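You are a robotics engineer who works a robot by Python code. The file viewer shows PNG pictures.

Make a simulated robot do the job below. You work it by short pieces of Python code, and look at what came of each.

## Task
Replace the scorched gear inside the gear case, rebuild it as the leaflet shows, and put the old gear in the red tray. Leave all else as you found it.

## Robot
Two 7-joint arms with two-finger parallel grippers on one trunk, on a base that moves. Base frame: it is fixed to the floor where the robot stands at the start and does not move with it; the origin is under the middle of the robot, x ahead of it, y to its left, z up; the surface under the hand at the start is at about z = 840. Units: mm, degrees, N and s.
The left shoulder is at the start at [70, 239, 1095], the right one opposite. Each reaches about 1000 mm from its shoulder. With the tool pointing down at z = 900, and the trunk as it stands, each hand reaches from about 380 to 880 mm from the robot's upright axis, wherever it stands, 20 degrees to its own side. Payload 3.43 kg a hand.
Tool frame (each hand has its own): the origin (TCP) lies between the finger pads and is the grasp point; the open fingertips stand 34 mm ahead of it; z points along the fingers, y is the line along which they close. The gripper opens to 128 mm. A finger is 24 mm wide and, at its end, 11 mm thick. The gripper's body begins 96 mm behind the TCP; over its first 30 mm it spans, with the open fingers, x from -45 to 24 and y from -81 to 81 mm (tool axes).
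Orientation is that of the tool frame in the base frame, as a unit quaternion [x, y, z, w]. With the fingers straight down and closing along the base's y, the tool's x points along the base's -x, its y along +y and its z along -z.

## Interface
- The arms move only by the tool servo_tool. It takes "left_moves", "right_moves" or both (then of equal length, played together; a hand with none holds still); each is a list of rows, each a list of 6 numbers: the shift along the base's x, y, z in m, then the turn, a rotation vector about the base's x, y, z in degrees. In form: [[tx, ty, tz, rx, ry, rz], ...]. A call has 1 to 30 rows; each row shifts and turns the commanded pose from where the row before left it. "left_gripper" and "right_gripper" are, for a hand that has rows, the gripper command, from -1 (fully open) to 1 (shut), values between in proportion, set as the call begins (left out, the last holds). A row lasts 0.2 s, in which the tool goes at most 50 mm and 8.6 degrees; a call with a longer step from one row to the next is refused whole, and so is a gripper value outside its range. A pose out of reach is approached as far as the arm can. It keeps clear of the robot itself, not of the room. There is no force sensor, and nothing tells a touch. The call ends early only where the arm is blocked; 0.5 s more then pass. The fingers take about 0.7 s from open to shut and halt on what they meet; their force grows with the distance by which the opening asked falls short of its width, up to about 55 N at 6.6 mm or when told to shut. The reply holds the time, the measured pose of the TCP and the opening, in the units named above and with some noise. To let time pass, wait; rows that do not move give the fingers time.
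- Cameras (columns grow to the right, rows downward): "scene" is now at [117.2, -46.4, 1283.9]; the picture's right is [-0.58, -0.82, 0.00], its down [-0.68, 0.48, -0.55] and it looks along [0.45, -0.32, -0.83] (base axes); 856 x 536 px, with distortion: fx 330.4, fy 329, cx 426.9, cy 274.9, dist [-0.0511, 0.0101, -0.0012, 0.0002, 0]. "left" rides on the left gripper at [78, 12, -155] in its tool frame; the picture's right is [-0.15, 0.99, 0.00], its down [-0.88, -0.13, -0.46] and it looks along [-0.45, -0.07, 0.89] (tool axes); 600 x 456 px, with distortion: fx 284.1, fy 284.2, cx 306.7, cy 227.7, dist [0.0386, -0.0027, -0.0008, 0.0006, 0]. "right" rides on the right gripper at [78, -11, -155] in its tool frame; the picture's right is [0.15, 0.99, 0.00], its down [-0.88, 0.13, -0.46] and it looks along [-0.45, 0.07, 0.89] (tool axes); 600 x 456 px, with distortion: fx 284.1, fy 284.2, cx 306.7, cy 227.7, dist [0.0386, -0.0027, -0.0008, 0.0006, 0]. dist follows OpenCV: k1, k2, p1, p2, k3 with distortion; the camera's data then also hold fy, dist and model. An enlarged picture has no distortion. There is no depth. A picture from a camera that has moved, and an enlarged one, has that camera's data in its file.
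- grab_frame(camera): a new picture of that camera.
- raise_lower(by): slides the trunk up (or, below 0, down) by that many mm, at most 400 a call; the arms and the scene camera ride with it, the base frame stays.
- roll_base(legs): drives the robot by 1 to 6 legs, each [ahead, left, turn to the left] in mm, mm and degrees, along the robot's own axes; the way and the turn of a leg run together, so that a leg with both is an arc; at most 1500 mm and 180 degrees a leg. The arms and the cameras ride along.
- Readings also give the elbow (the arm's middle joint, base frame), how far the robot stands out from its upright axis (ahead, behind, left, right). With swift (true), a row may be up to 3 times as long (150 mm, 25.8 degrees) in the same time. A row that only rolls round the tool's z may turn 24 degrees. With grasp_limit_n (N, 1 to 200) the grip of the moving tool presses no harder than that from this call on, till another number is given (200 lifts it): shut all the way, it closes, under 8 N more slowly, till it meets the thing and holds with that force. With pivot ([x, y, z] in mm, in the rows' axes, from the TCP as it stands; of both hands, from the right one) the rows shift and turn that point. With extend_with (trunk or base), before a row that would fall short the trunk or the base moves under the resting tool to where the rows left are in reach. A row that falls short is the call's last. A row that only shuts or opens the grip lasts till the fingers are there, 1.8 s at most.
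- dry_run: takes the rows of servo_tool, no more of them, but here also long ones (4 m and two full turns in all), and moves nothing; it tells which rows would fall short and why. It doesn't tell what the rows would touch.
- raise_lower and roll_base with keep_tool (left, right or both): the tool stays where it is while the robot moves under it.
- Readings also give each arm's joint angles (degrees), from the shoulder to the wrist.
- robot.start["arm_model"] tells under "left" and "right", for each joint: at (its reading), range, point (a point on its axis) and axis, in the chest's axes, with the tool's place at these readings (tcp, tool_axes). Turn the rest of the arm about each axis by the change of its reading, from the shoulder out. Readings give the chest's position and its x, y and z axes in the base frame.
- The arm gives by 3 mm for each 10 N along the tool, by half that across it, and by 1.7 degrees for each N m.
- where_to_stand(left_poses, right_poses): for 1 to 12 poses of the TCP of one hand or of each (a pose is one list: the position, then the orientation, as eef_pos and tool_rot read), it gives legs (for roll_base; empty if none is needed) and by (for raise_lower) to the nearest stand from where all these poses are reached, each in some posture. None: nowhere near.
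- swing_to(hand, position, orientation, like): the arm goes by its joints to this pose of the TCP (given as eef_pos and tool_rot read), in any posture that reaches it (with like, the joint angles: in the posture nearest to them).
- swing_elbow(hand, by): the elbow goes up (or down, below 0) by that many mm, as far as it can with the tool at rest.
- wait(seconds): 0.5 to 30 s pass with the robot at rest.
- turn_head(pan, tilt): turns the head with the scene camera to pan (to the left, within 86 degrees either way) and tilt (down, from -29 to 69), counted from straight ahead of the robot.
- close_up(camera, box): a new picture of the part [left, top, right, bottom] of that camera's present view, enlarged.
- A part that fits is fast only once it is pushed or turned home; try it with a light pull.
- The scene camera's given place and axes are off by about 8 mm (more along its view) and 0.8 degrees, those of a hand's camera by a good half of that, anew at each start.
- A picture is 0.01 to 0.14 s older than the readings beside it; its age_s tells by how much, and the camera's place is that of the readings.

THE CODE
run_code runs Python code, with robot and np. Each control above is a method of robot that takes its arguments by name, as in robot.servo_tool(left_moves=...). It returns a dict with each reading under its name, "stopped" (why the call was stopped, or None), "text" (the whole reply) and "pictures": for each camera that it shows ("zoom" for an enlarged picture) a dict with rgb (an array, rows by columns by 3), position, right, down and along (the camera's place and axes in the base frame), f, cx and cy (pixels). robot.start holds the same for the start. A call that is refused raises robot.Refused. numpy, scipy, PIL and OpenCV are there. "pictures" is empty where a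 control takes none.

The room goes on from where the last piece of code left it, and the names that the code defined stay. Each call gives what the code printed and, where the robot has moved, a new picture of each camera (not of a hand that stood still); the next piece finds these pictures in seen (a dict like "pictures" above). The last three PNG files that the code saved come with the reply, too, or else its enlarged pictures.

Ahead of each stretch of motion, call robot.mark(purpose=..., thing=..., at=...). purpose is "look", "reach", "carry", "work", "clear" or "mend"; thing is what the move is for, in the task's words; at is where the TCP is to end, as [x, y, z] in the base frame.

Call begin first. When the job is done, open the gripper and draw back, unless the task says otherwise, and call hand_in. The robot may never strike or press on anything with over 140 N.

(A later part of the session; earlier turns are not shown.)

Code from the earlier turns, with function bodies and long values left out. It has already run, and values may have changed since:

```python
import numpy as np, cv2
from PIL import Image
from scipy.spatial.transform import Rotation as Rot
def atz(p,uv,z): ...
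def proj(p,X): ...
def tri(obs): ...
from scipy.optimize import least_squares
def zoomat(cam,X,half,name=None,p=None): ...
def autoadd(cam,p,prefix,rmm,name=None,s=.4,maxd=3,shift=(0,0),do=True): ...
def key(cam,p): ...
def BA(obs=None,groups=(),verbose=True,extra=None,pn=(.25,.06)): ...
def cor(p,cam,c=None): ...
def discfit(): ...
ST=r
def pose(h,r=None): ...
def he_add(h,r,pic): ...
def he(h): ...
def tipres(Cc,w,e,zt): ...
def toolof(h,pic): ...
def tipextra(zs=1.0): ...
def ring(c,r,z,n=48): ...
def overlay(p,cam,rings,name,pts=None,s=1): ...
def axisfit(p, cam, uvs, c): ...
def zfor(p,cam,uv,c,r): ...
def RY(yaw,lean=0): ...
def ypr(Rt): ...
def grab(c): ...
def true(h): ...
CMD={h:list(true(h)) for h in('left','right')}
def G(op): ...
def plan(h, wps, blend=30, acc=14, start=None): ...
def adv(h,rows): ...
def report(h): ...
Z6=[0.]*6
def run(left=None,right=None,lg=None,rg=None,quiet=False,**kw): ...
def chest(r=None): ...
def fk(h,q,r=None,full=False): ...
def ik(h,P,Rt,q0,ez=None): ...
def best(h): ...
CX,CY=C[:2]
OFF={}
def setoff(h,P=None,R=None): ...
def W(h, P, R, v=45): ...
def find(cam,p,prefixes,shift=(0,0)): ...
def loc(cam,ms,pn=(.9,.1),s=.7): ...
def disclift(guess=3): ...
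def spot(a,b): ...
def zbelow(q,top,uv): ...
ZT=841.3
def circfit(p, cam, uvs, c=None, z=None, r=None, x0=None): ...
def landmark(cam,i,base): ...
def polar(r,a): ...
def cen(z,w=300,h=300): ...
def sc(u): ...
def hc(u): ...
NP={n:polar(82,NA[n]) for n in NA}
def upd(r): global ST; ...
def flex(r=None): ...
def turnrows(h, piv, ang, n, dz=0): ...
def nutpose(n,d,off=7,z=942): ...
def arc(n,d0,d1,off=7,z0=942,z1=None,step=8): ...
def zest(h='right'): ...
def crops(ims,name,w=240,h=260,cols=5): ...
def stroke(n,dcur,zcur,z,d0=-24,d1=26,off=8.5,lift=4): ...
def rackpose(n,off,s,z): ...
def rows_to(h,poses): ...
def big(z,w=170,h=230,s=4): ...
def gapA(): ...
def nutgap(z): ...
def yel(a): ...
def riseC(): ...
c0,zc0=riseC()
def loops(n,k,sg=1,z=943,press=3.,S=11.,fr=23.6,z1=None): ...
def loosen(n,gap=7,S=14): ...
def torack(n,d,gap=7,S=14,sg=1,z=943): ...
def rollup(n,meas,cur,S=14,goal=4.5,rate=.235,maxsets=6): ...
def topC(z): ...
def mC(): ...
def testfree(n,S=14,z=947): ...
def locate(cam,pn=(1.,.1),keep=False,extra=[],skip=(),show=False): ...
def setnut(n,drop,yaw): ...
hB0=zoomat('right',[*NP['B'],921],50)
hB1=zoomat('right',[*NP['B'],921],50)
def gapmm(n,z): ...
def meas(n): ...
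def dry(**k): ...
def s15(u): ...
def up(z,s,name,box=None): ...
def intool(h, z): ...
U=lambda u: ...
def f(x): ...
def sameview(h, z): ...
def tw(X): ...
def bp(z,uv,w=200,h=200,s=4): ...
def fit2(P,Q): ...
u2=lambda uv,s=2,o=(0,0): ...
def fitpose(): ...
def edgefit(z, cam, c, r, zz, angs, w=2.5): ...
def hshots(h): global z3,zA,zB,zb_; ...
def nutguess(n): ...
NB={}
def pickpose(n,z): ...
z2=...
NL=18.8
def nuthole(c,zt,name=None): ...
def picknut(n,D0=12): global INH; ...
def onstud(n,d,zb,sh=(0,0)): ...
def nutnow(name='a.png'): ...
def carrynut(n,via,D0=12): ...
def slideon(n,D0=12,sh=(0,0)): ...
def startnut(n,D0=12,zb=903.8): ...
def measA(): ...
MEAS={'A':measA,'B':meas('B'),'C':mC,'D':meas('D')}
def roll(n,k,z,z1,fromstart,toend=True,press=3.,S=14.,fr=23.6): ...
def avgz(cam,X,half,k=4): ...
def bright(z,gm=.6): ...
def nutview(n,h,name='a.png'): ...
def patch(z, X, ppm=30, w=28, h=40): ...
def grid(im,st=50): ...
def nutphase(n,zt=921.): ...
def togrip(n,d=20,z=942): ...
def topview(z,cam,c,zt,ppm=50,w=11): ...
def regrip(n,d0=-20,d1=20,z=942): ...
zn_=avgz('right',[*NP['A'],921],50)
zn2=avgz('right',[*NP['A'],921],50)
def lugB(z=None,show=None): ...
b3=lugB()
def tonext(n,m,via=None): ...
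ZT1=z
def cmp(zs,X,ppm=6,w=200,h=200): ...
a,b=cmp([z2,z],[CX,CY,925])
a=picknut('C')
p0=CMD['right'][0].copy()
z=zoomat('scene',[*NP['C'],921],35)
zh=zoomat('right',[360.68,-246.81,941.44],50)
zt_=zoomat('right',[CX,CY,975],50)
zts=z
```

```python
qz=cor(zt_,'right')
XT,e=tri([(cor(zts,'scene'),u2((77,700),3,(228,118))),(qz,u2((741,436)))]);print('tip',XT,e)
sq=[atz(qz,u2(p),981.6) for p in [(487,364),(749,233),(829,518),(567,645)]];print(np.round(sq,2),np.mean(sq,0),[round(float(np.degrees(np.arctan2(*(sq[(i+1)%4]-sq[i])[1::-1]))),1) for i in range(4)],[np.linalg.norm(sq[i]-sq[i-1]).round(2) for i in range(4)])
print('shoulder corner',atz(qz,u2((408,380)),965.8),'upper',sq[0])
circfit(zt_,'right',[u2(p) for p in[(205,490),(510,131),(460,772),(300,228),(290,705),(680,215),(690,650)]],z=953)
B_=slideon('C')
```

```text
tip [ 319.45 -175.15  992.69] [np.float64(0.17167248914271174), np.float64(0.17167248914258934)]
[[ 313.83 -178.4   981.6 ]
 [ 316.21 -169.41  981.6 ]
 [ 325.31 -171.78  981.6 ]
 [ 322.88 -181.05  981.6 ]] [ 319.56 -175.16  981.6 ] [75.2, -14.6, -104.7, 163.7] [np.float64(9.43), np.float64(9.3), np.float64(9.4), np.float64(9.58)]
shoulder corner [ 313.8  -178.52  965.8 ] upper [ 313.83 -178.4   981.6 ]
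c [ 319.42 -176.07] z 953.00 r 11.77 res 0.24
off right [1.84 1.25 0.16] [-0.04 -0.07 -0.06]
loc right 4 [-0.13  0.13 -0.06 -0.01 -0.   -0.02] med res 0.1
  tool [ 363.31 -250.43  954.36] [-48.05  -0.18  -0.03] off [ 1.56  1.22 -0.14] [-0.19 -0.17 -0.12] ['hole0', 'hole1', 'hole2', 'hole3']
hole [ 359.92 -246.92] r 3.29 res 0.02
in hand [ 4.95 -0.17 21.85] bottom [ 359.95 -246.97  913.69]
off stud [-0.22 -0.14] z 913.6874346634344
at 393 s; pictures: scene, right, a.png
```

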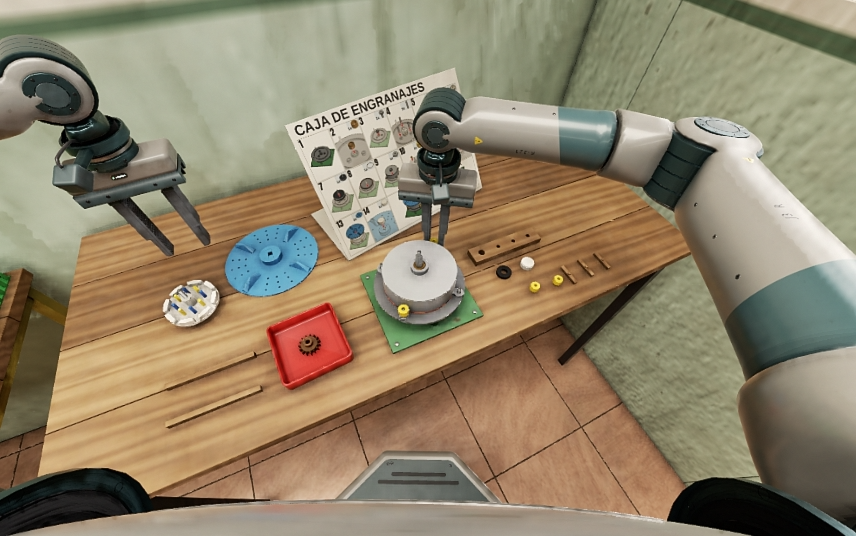

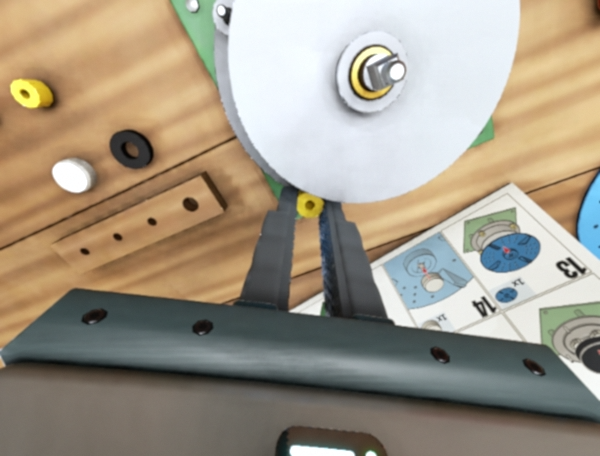

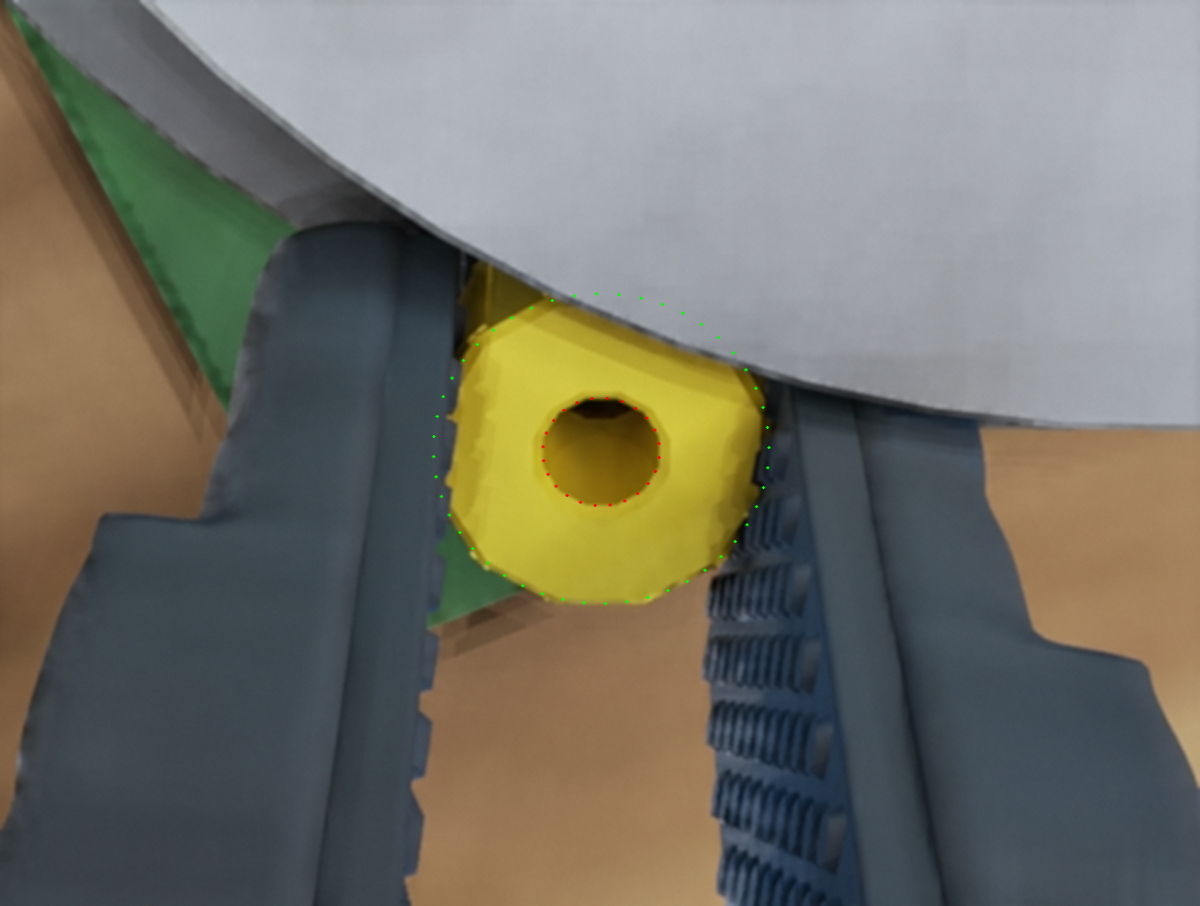

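```python
B_=startnut('C',zb=904.3)
if 924<B_[2]+NL<927:
    torack('C',-12,sg=-1,z=945.5)
    run(right=roll('C',5,945.5,944,True),quiet=True)
    h1,z1=MEAS['C']();print('height',h1,ST['time'],ST['stopped'])
    Image.fromarray(np.hstack([big(zc0,170,230,3),big(z1,170,230,3)])).save('b.png')
```

```text
loc right 3 [ 0.39  0.94 -0.26 -0.04  0.02 -0.03] med res 0.08
  tool [ 361.93 -251.55  947.23] [-71.61  -0.05   0.06] off [1.93 1.18 2.44] [-0.07 -0.14  0.32] ['boltD', 'hole0', 'hole1']
hole [ 360.24 -246.91] r 3.28 res 0.03
in hand [ 4.95 -0.16 21.85] bottom [ 360.27 -246.92  906.58]
off stud [ 0.1  -0.08] top 925.3767750635059
t 397.2 chest z 1263.1
right at [ 383.01 -260.14  944.24] ypr [-60.04   0.31  -0.23] err [ 0.82  1.32 -1.11] [ 0.11  0.28 -0.11] read-true [ 0.59 -1.06 -1.24] open 6.4 j [80.6, 17.0, -88.7, 91.2, -99.0, 88.9, -86.1]
Traceback (most recent call last):
  File "code156", line 5, in <module>
    h1,z1=MEAS['C']();print('height',h1,ST['time'],ST['stopped'])
          ~~~~~~~~~^^
  File "code74", line 10, in mC
    z=zoomat('scene',[*NP['C'],921],35);return topC(z)-c0,z
                                               ~~~~~~~^~~
ValueError: setting an array element with a sequence. The requested array has an inhomogeneous shape after 1 dimensions. The detected shape was (3,) + inhomogeneous part.
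at 403 s; pictures: scene, right, a.png
```

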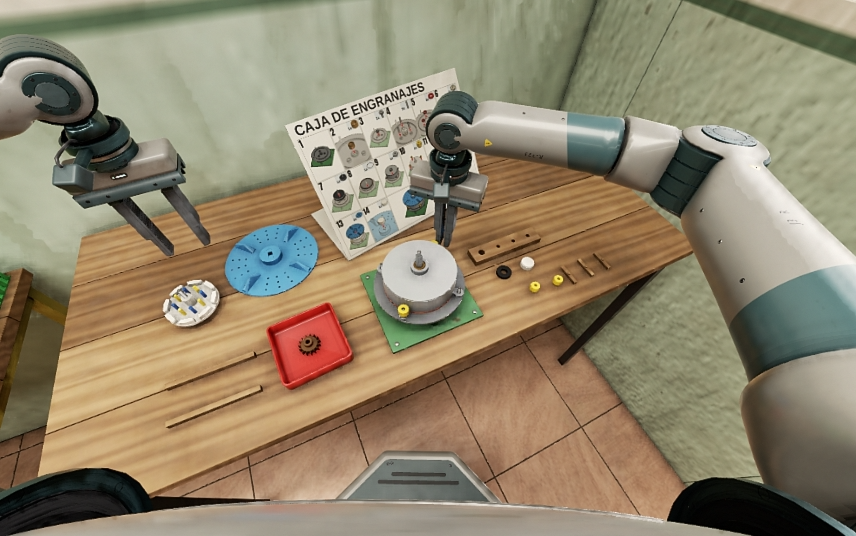

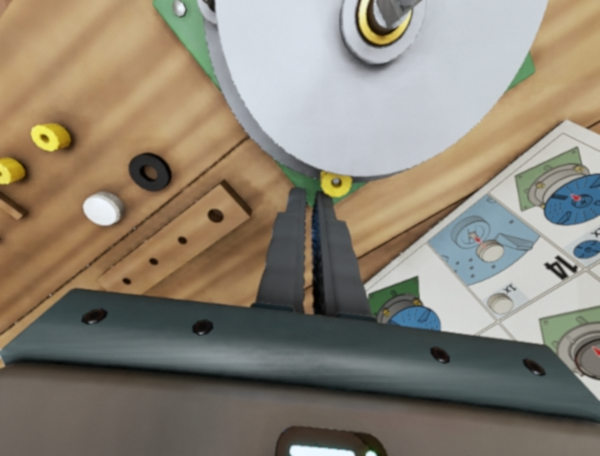

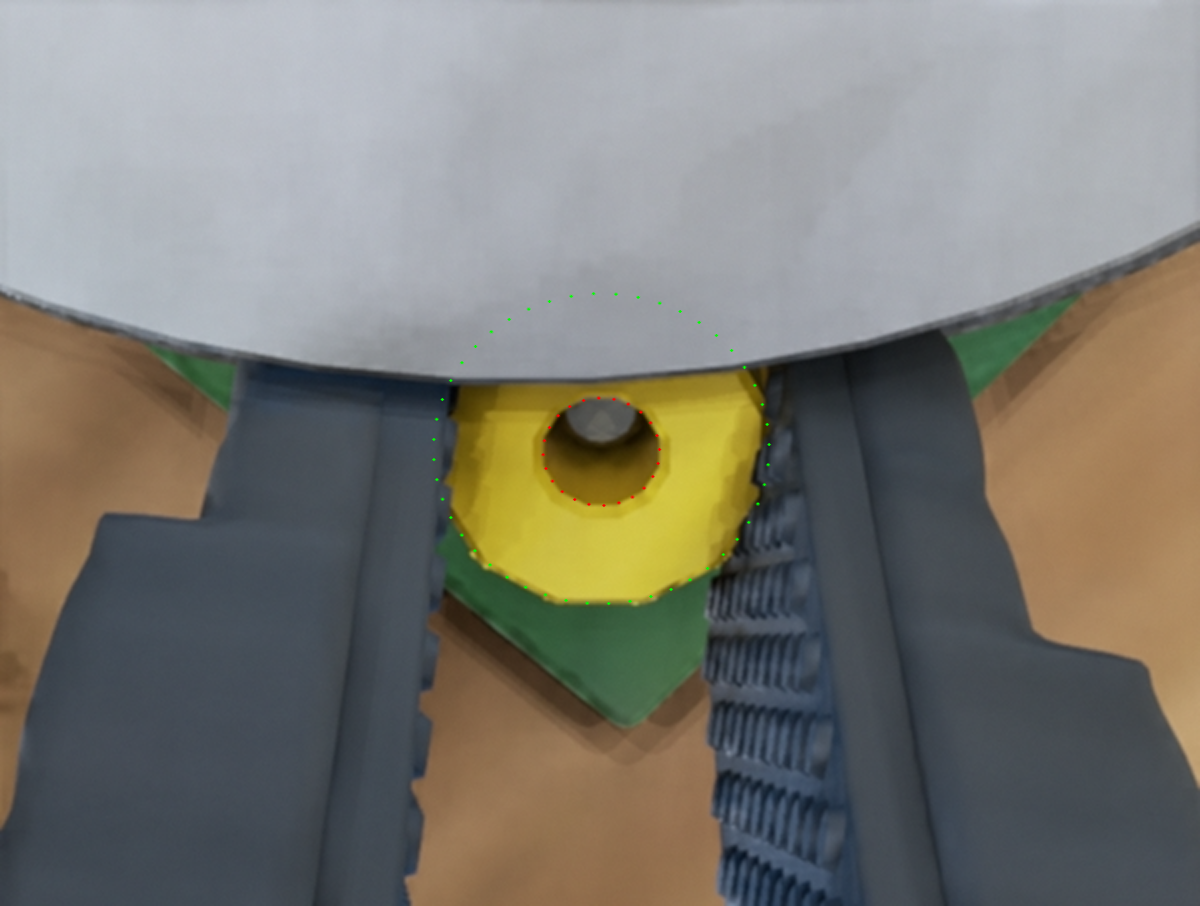

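```python
c0=topC(zc0)
def depth(n,z=None,zt=922.,name=None):
    if z is None: z=avgz('right',[*NP[n],zt],50,2)
    z=dict(z);z['rgb']=np.clip(z['rgb'],0,255).astype(np.uint8);q=cor(z,'right');c=NP[n].copy()
    for w in (1.8,.9,.5):
        e=edgefit(z,'right',c,3.25,zt,np.arange(0,360,8),w);P=np.array([atz(q,u,zt)[:2] for u in e])
        s=least_squares(lambda x:np.linalg.norm(P-x[:2],axis=1)-3.26,c,loss='cauchy',f_scale=.1);c=s.x[:2]
    d=c-q['position'][:2];tn=np.linalg.norm(d)/(q['position'][2]-zt);d/=np.linalg.norm(d);e=np.array([-d[1],d[0]])
    a=cv2.GaussianBlur(z['rgb'].astype(np.float32),(0,0),.6)[...,2];ts=np.arange(-2.8,2.6,.02);out=[]
    for l in np.linspace(-.8,.8,9):
        uv=proj(q,np.c_[c+l*e+ts[:,None]*d,np.full(len(ts),zt)]).astype(np.float32);v=cv2.remap(a,uv[None,:,0],uv[None,:,1],cv2.INTER_LINEAR)[0]
        gr=np.convolve(-np.gradient(v),np.ones(9),'same');out.append(ts[gr.argmax()]-np.sqrt(2.05**2-l*l))
    dz=-np.median(out)/tn;print('depth %.2f (tan %.2f)'%(dz,tn));
    if name: Image.fromarray(topview(z,'right',c,zt)).save(name)
    return dz
depth('B',hB0,921);depth('B',hB1,921);depth('A',zn2,921);depth('A',zn_,921)
depth('C',name='a.png');print(MEAS['C']()[0])
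```

```text
depth 2.68 (tan 0.35)
depth 3.86 (tan 0.35)
depth 2.24 (tan 0.50)
depth 2.31 (tan 0.50)
depth 4.57 (tan 0.35)
tan 0.347; 1.2434985743808538
at 403 s; pictures: a.png
```

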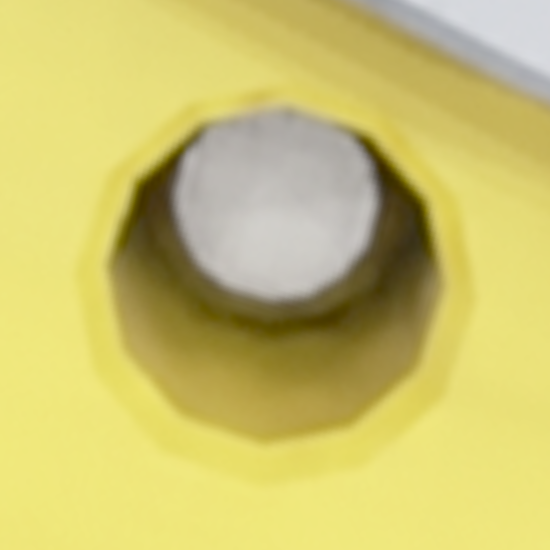

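```python
run(right=roll('C',4,943.8,942.3,False),quiet=True)
depth('C',zt=921,name='a.png');print(MEAS['C']()[0],ST['time']);nutphase('C')
b=lugB();Image.fromarray(grid(np.hstack([b3,b]))).save('b.png')
```

```text
depth 3.18 (tan 0.35)
tan 0.348; -0.23116738258512637 408.7
  nut phase 3.1 amp 0.16 | hand yaw -60.09 cmd -59.94 | rel 3.2 | open 6.4 c [ 0.41 -0.71]
loc scene 7 [ 0.06  0.18 -0.09 -0.03  0.02 -0.  ] med res 0.23
mm of picture per mm of height 0.543; edges [582, 633] [-12.2, -10.4]
at 409 s; pictures: scene, a.png, b.png
```

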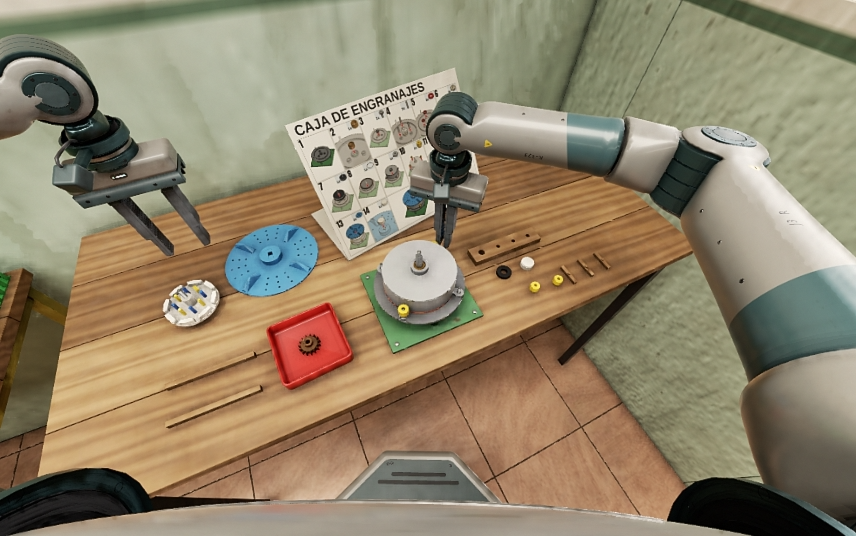

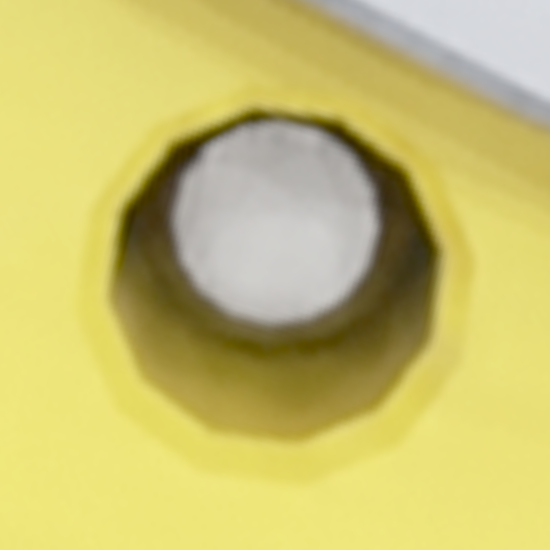

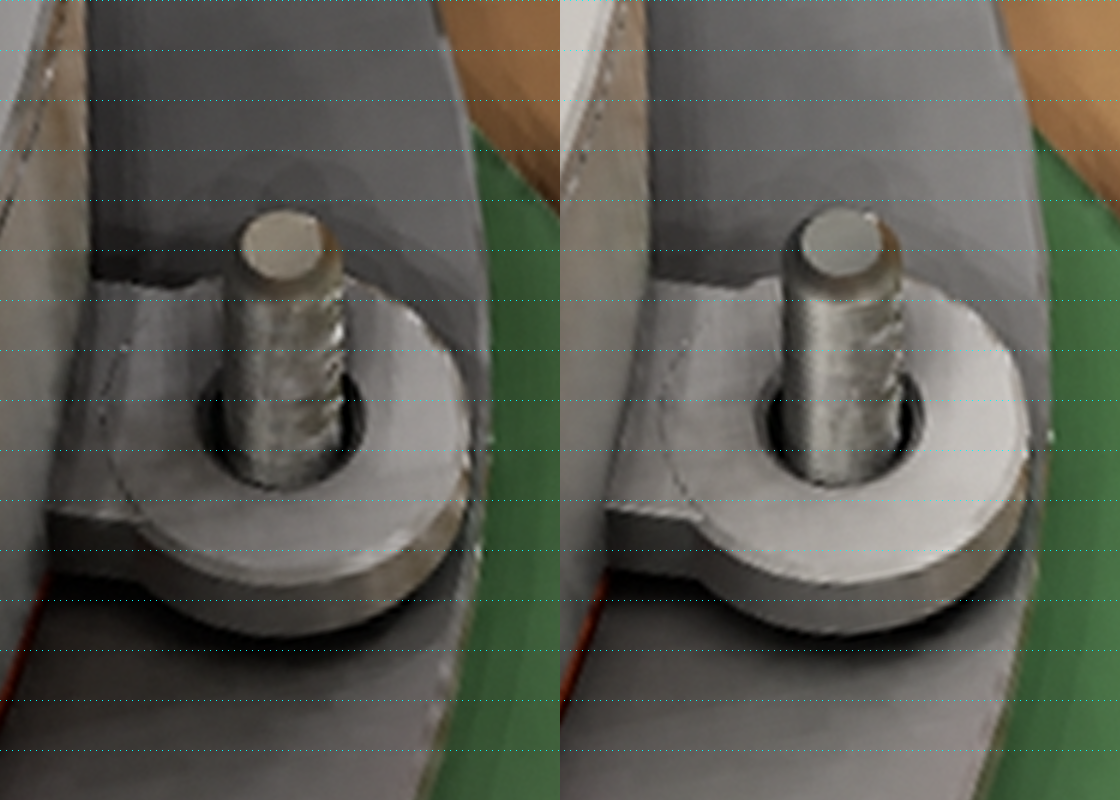

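```python
for i in range(2):
    run(right=roll('C',1,942,942,False),quiet=True)
    depth('C',zt=921,name='a.png');print(MEAS['C']()[0],ST['time']);nutphase('C')
b=lugB();Image.fromarray(grid(np.hstack([b3,b]))).save('b.png')
```

```text
depth 2.84 (tan 0.35)
tan 0.347; -0.3464036564326243 410.4
  nut phase 22.5 amp 0.16 | hand yaw -60.09 cmd -59.94 | rel 22.6 | open 6.4 c [ 0.25 -0.6 ]
depth 2.49 (tan 0.35)
tan 0.348; -0.5856589856977124 412.1
  nut phase 27.4 amp 0.16 | hand yaw -60.09 cmd -59.94 | rel 27.5 | open 6.4 c [ 0.26 -0.55]
loc scene 7 [ 0.06  0.17 -0.1  -0.03  0.02 -0.  ] med res 0.26
mm of picture per mm of height 0.543; edges [584, 635] [-11.5, -10.1]
at 412 s; pictures: scene, a.png, b.png
```

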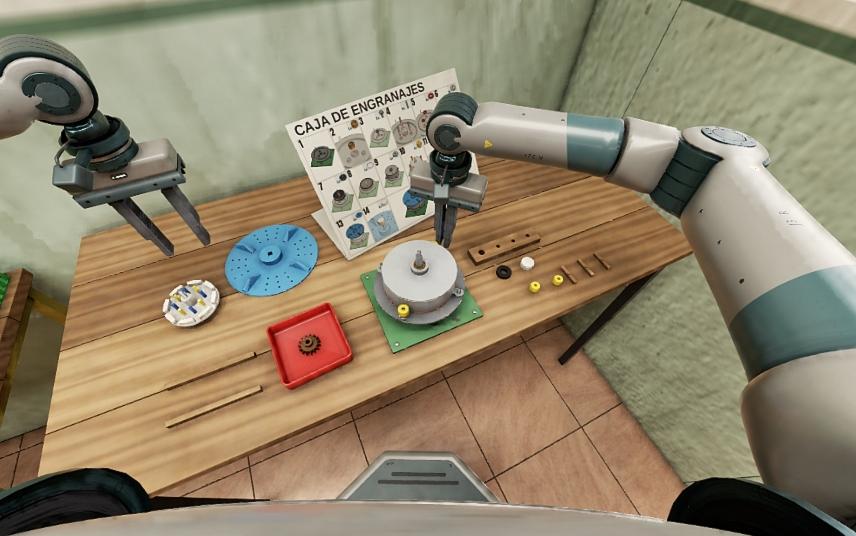

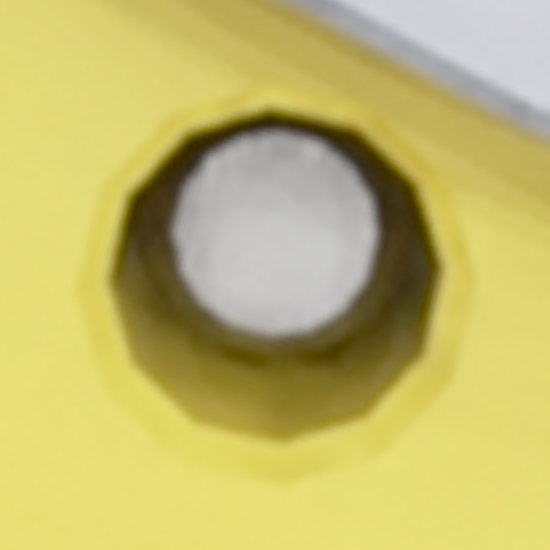

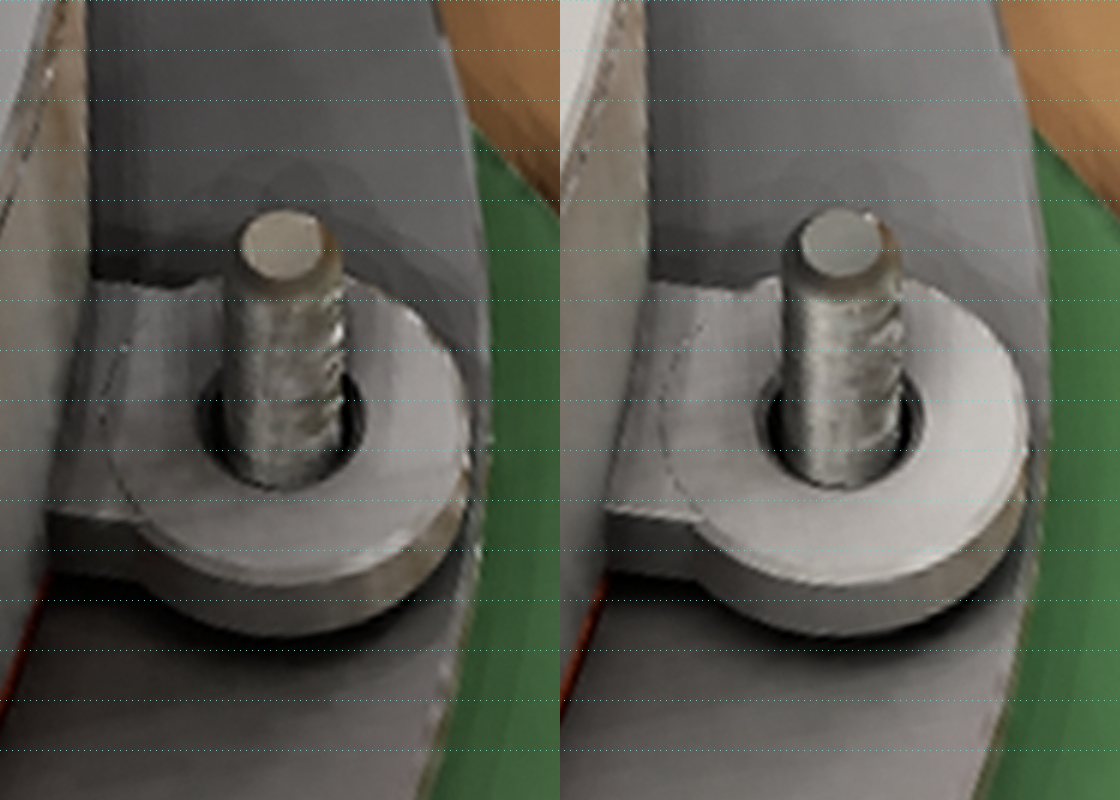

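```python
togrip('C');locate('right');setoff('right')
robot.mark(purpose="work",thing="yellow nut",at=nutpose('C',-20,8,942)[0])
run(right=rows_to('right',[nutpose('C',20,8,942)]),rg=0,quiet=True);nutphase('C');depth('C',zt=921)
run(right=arc('C',20,0,8,942,step=7),quiet=True);ph,z=nutphase('C');depth('C',zt=921);up(z,2,'a.png')
b=lugB();Image.fromarray(grid(np.hstack([b3,b]))).save('b.png')
```

```text
loc right 4 [-0.16  0.02 -0.44 -0.   -0.03 -0.01] med res 0.1
  tool [ 366.21 -251.79  941.77] [-40.11   0.31  -0.09] off [ 1.76  1.45 -0.08] [ 0.09  0.22 -0.18] ['hole0', 'hole1', 'hole2', 'hole3']
off right [ 1.76  1.45 -0.08] [ 0.09  0.22 -0.18]
  nut phase 27.3 amp 0.14 | hand yaw -39.88 cmd -39.82 | rel 7.2 | open 18.0 c [-0.32  1.57]
depth 2.51 (tan 0.41)
  nut phase 7.3 amp 0.15 | hand yaw -59.78 cmd -59.82 | rel 7.1 | open 18.0 c [ 0.24 -0.18]
depth 2.44 (tan 0.41)
loc scene 7 [ 0.07  0.18 -0.08 -0.03  0.02 -0.  ] med res 0.22
mm of picture per mm of height 0.543; edges [586, 602, 637] [-10.6, -0.5, -10.2]
at 415 s; pictures: scene, right, a.png, b.png
```

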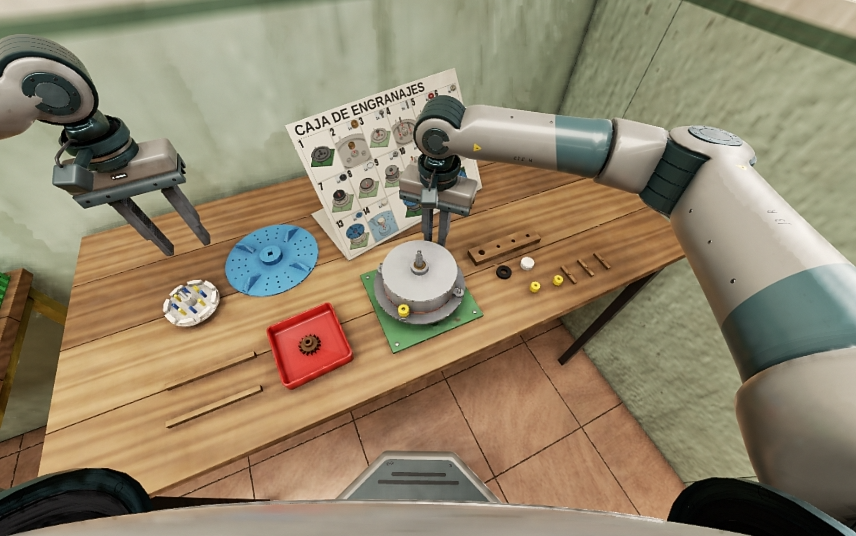

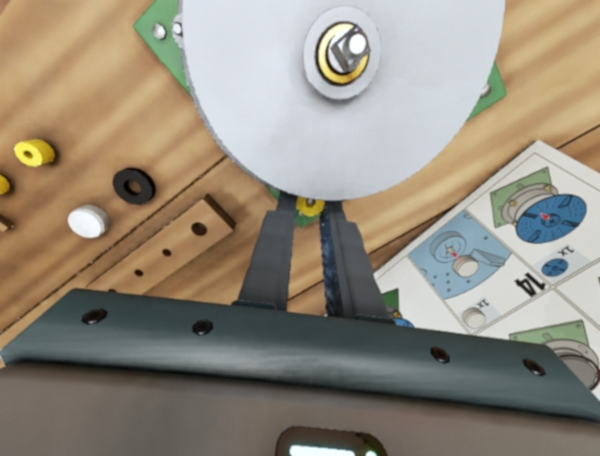

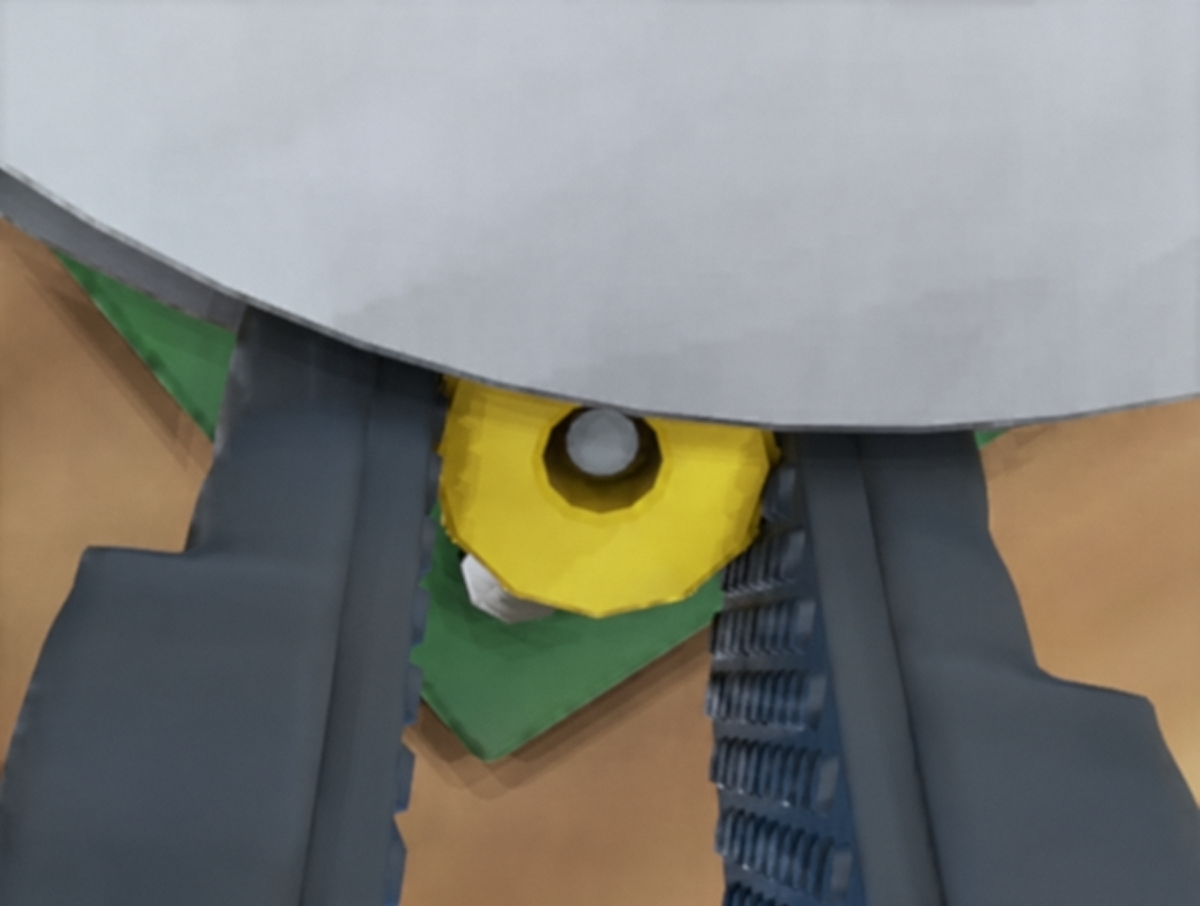

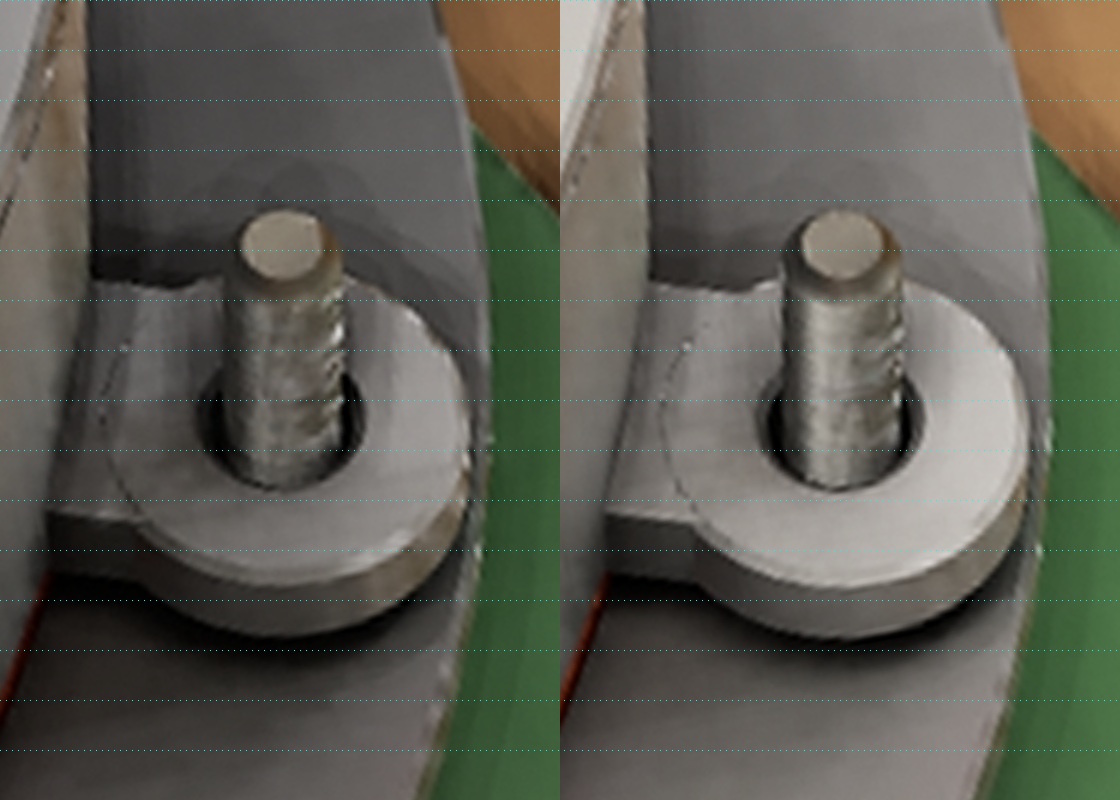

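```python
run(right=arc('C',0,-20,8,942,step=7),quiet=True);ph,z=nutphase('C');depth('C',zt=921);up(z,2,'a.png')
b=lugB();locate('scene');z=zoomat('scene',[CX,CY,925],71)
a,b=cmp([ZT1,z],[CX,CY,925]);Image.fromarray(np.dstack([a.mean(2),b.mean(2),b.mean(2)]).astype(np.uint8)).save('b.png')
```

```text
nut phase 18.1 amp 0.13 | hand yaw -79.41 cmd -79.82 | rel 7.5 | open 18.0 c [1.14 0.32]
depth 2.44 (tan 0.41)
loc scene 7 [ 0.07  0.16 -0.07 -0.03  0.02  0.  ] med res 0.22
mm of picture per mm of height 0.544; edges [584, 600, 635] [-9.7, -0.4, -10.2]
loc scene 7 [ 0.07  0.16 -0.08 -0.03  0.02  0.  ] med res 0.22
mm of picture per mm of height 0.577; mm of picture per mm of height 0.58;
at 416 s; pictures: scene, right, a.png, b.png
```

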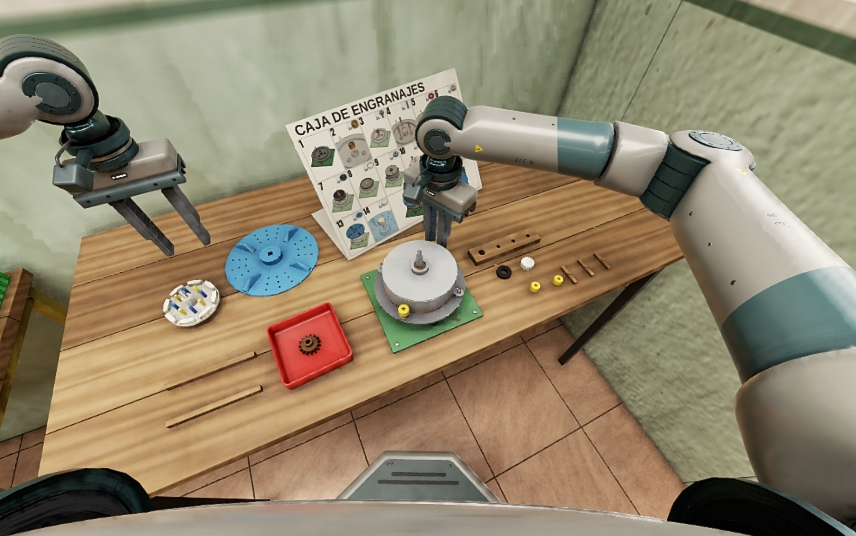

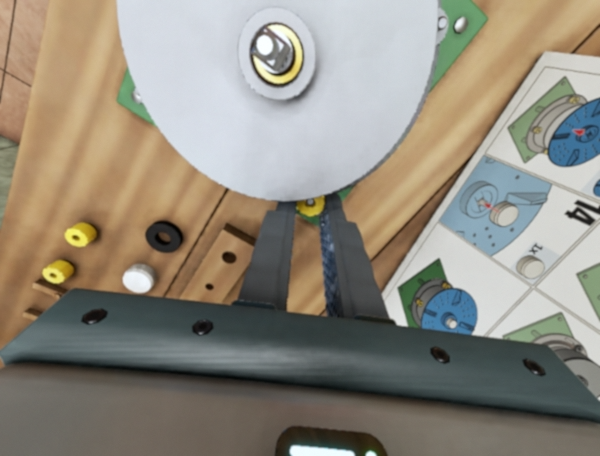

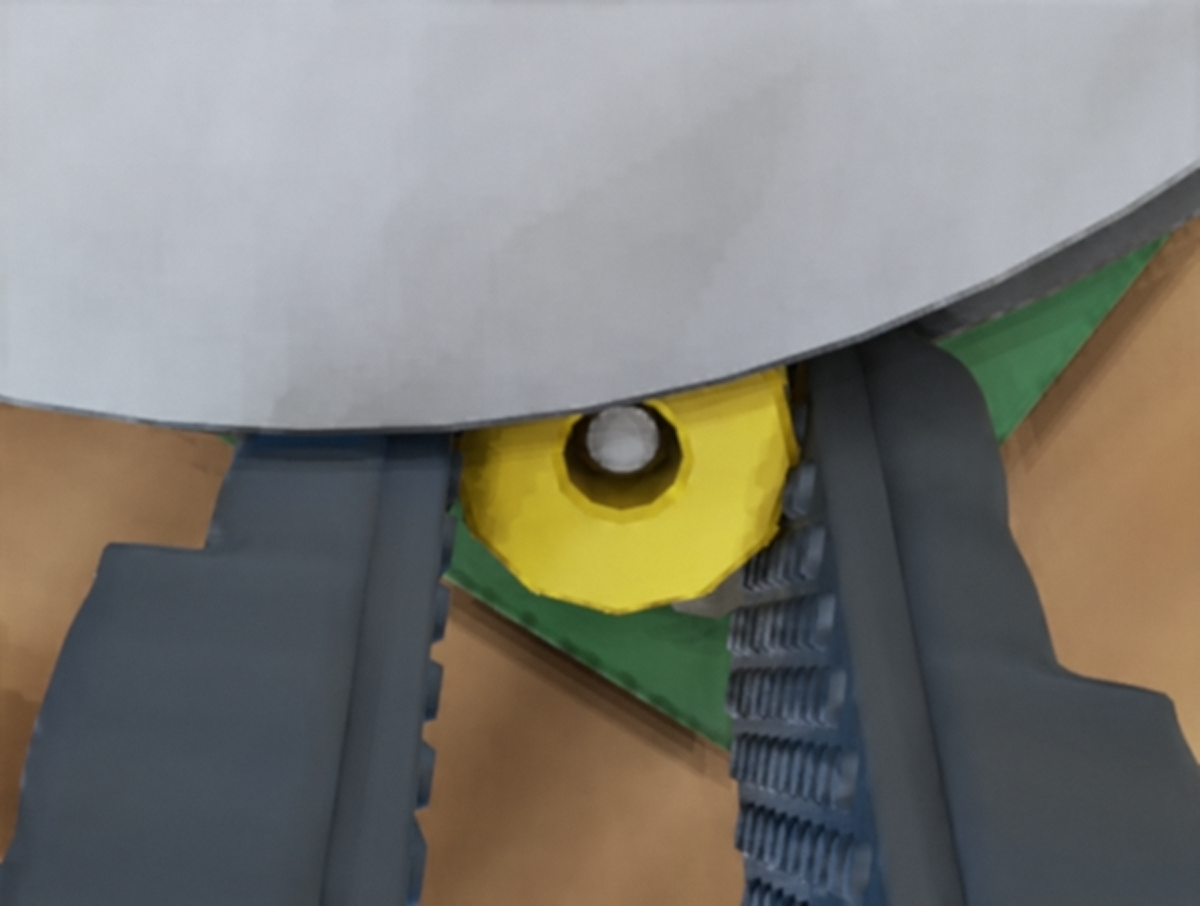

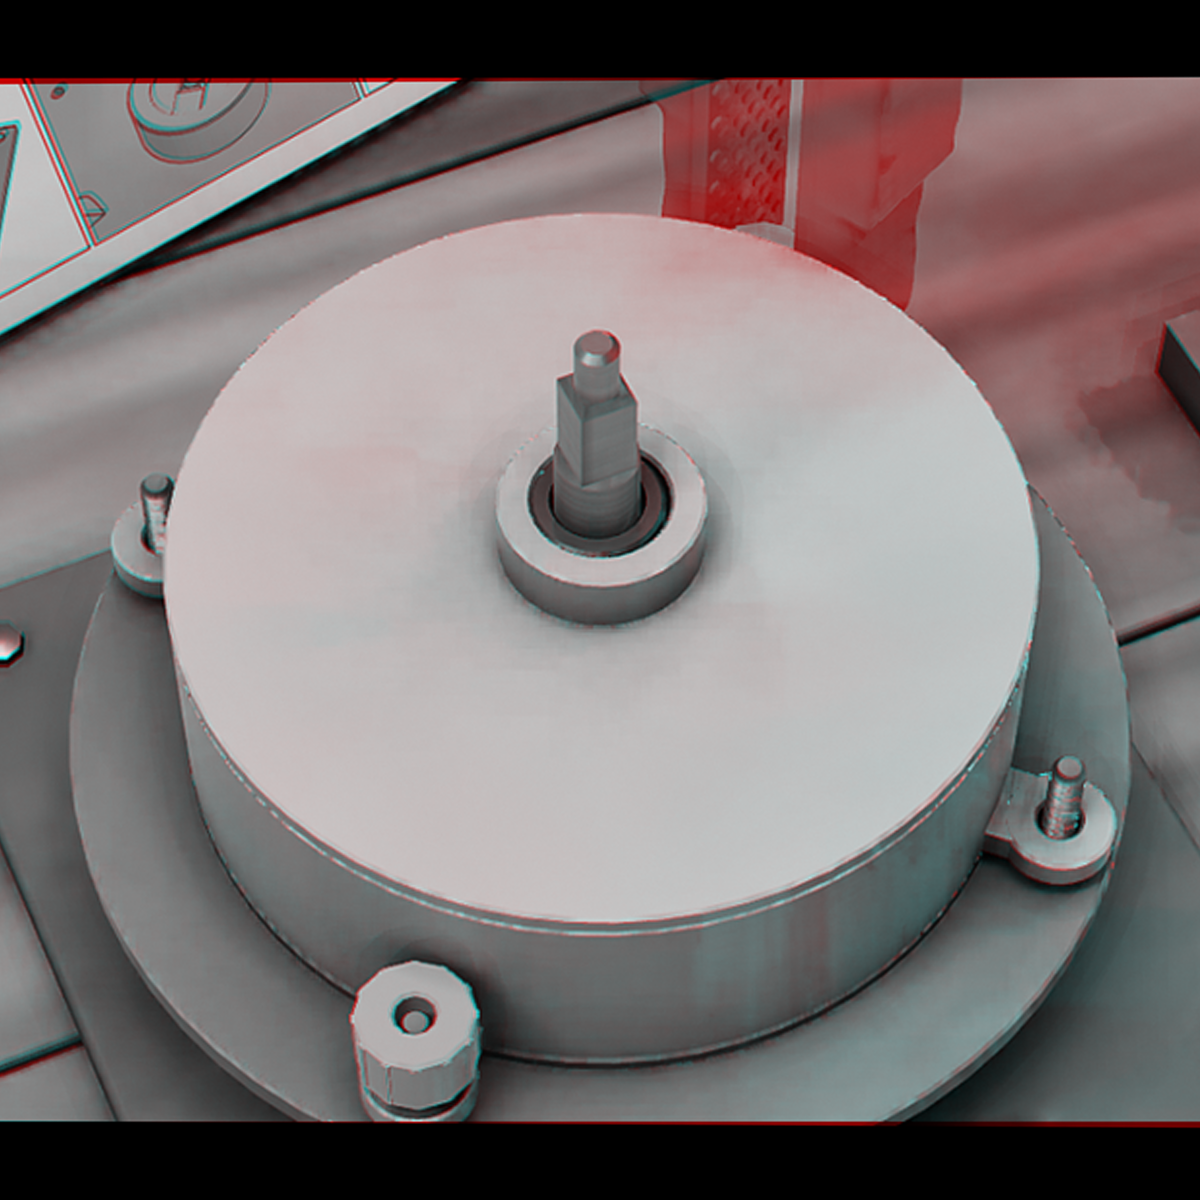

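```python
regrip('C');nutphase('C');depth('C',zt=921)
run(right=arc('C',20,0,8,942,step=7),quiet=True);ph,z=nutphase('C');depth('C',zt=921);up(z,2,'a.png');b=lugB()
```

```text
nut phase 17.3 amp 0.14 | hand yaw -39.70 cmd -39.82 | rel 27.0 | open 18.1 c [0.36 0.24]
depth 2.43 (tan 0.41)
  nut phase 4.4 amp 0.15 | hand yaw -59.43 cmd -59.82 | rel 3.8 | open 18.1 c [0.77 0.1 ]
depth 2.47 (tan 0.41)
loc scene 7 [ 0.06  0.16 -0.07 -0.03  0.02  0.  ] med res 0.2
mm of picture per mm of height 0.543; edges [587, 623, 637] [-10.1, -0.4, -11.2]
at 420 s; pictures: scene, right, a.png
```

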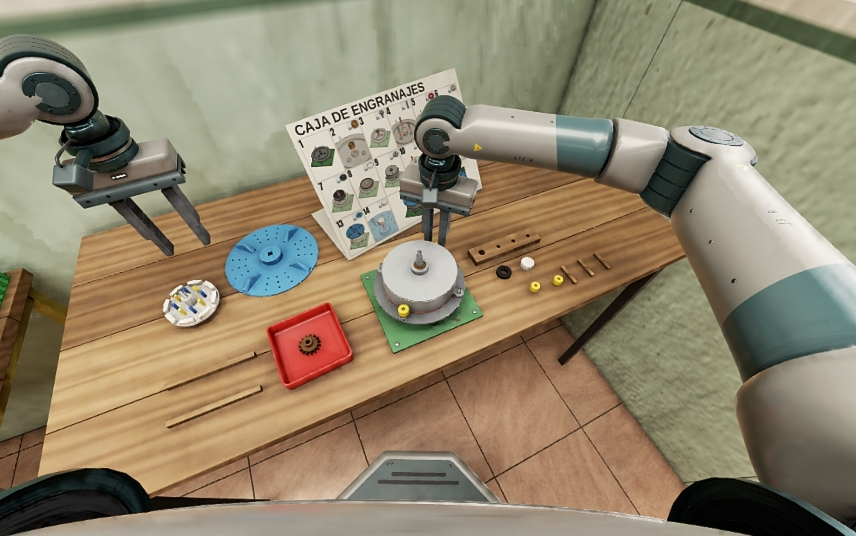

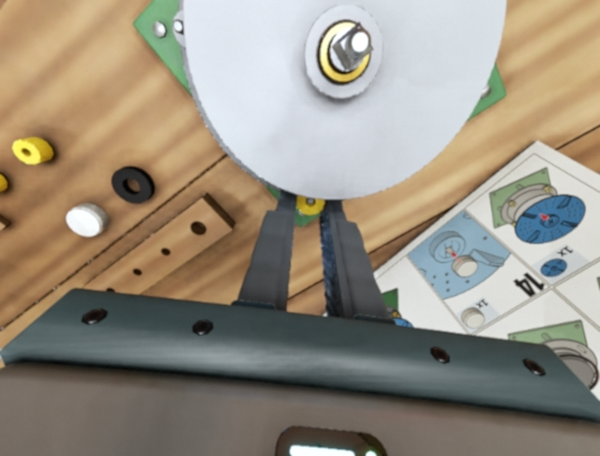

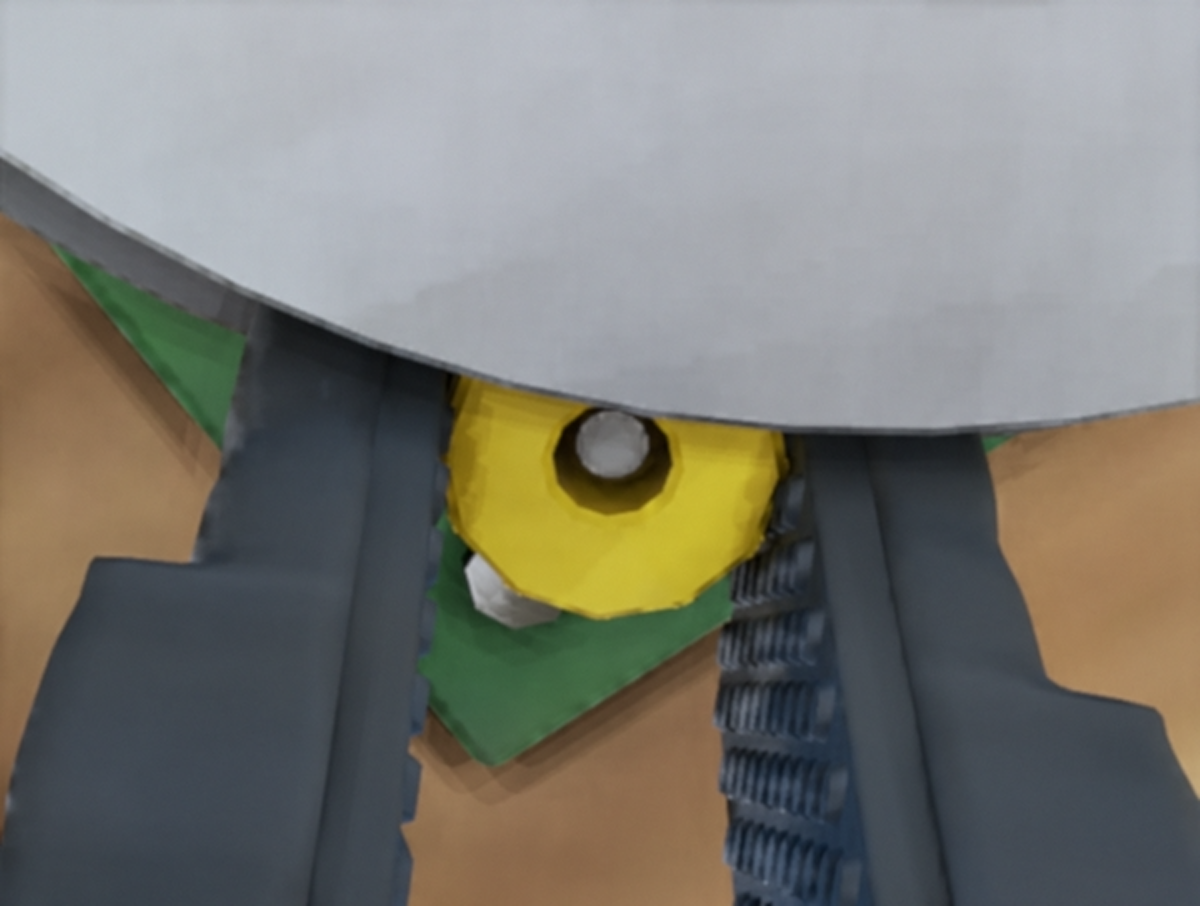

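```python
run(right=arc('C',0,-13,8,942,step=7),quiet=True);ph,z=nutphase('C');depth('C',zt=921);up(z,2,'a.png');b=lugB();report('right')
```

```text
nut phase 3.9 amp 0.17 | hand yaw -72.99 cmd -72.82 | rel 16.9 | open 17.3 c [-0.21 -0.31]
depth 2.47 (tan 0.41)
loc scene 7 [ 0.05  0.15 -0.07 -0.03  0.02  0.  ] med res 0.18
mm of picture per mm of height 0.543; edges [587, 622, 638] [-10.1, -0.5, -11.0]
right at [ 362.27 -254.59  941.88] ypr [-72.99   0.1    0.11] err [ 1.53  1.35 -0.19] [ 0.22  0.14 -0.17] read-true [-0.57 -0.51 -1.48] open 17.3 j [79.4, 19.2, -88.1, 96.3, -100.3, 89.2, -70.4]
at 421 s; pictures: scene, right, a.png
```

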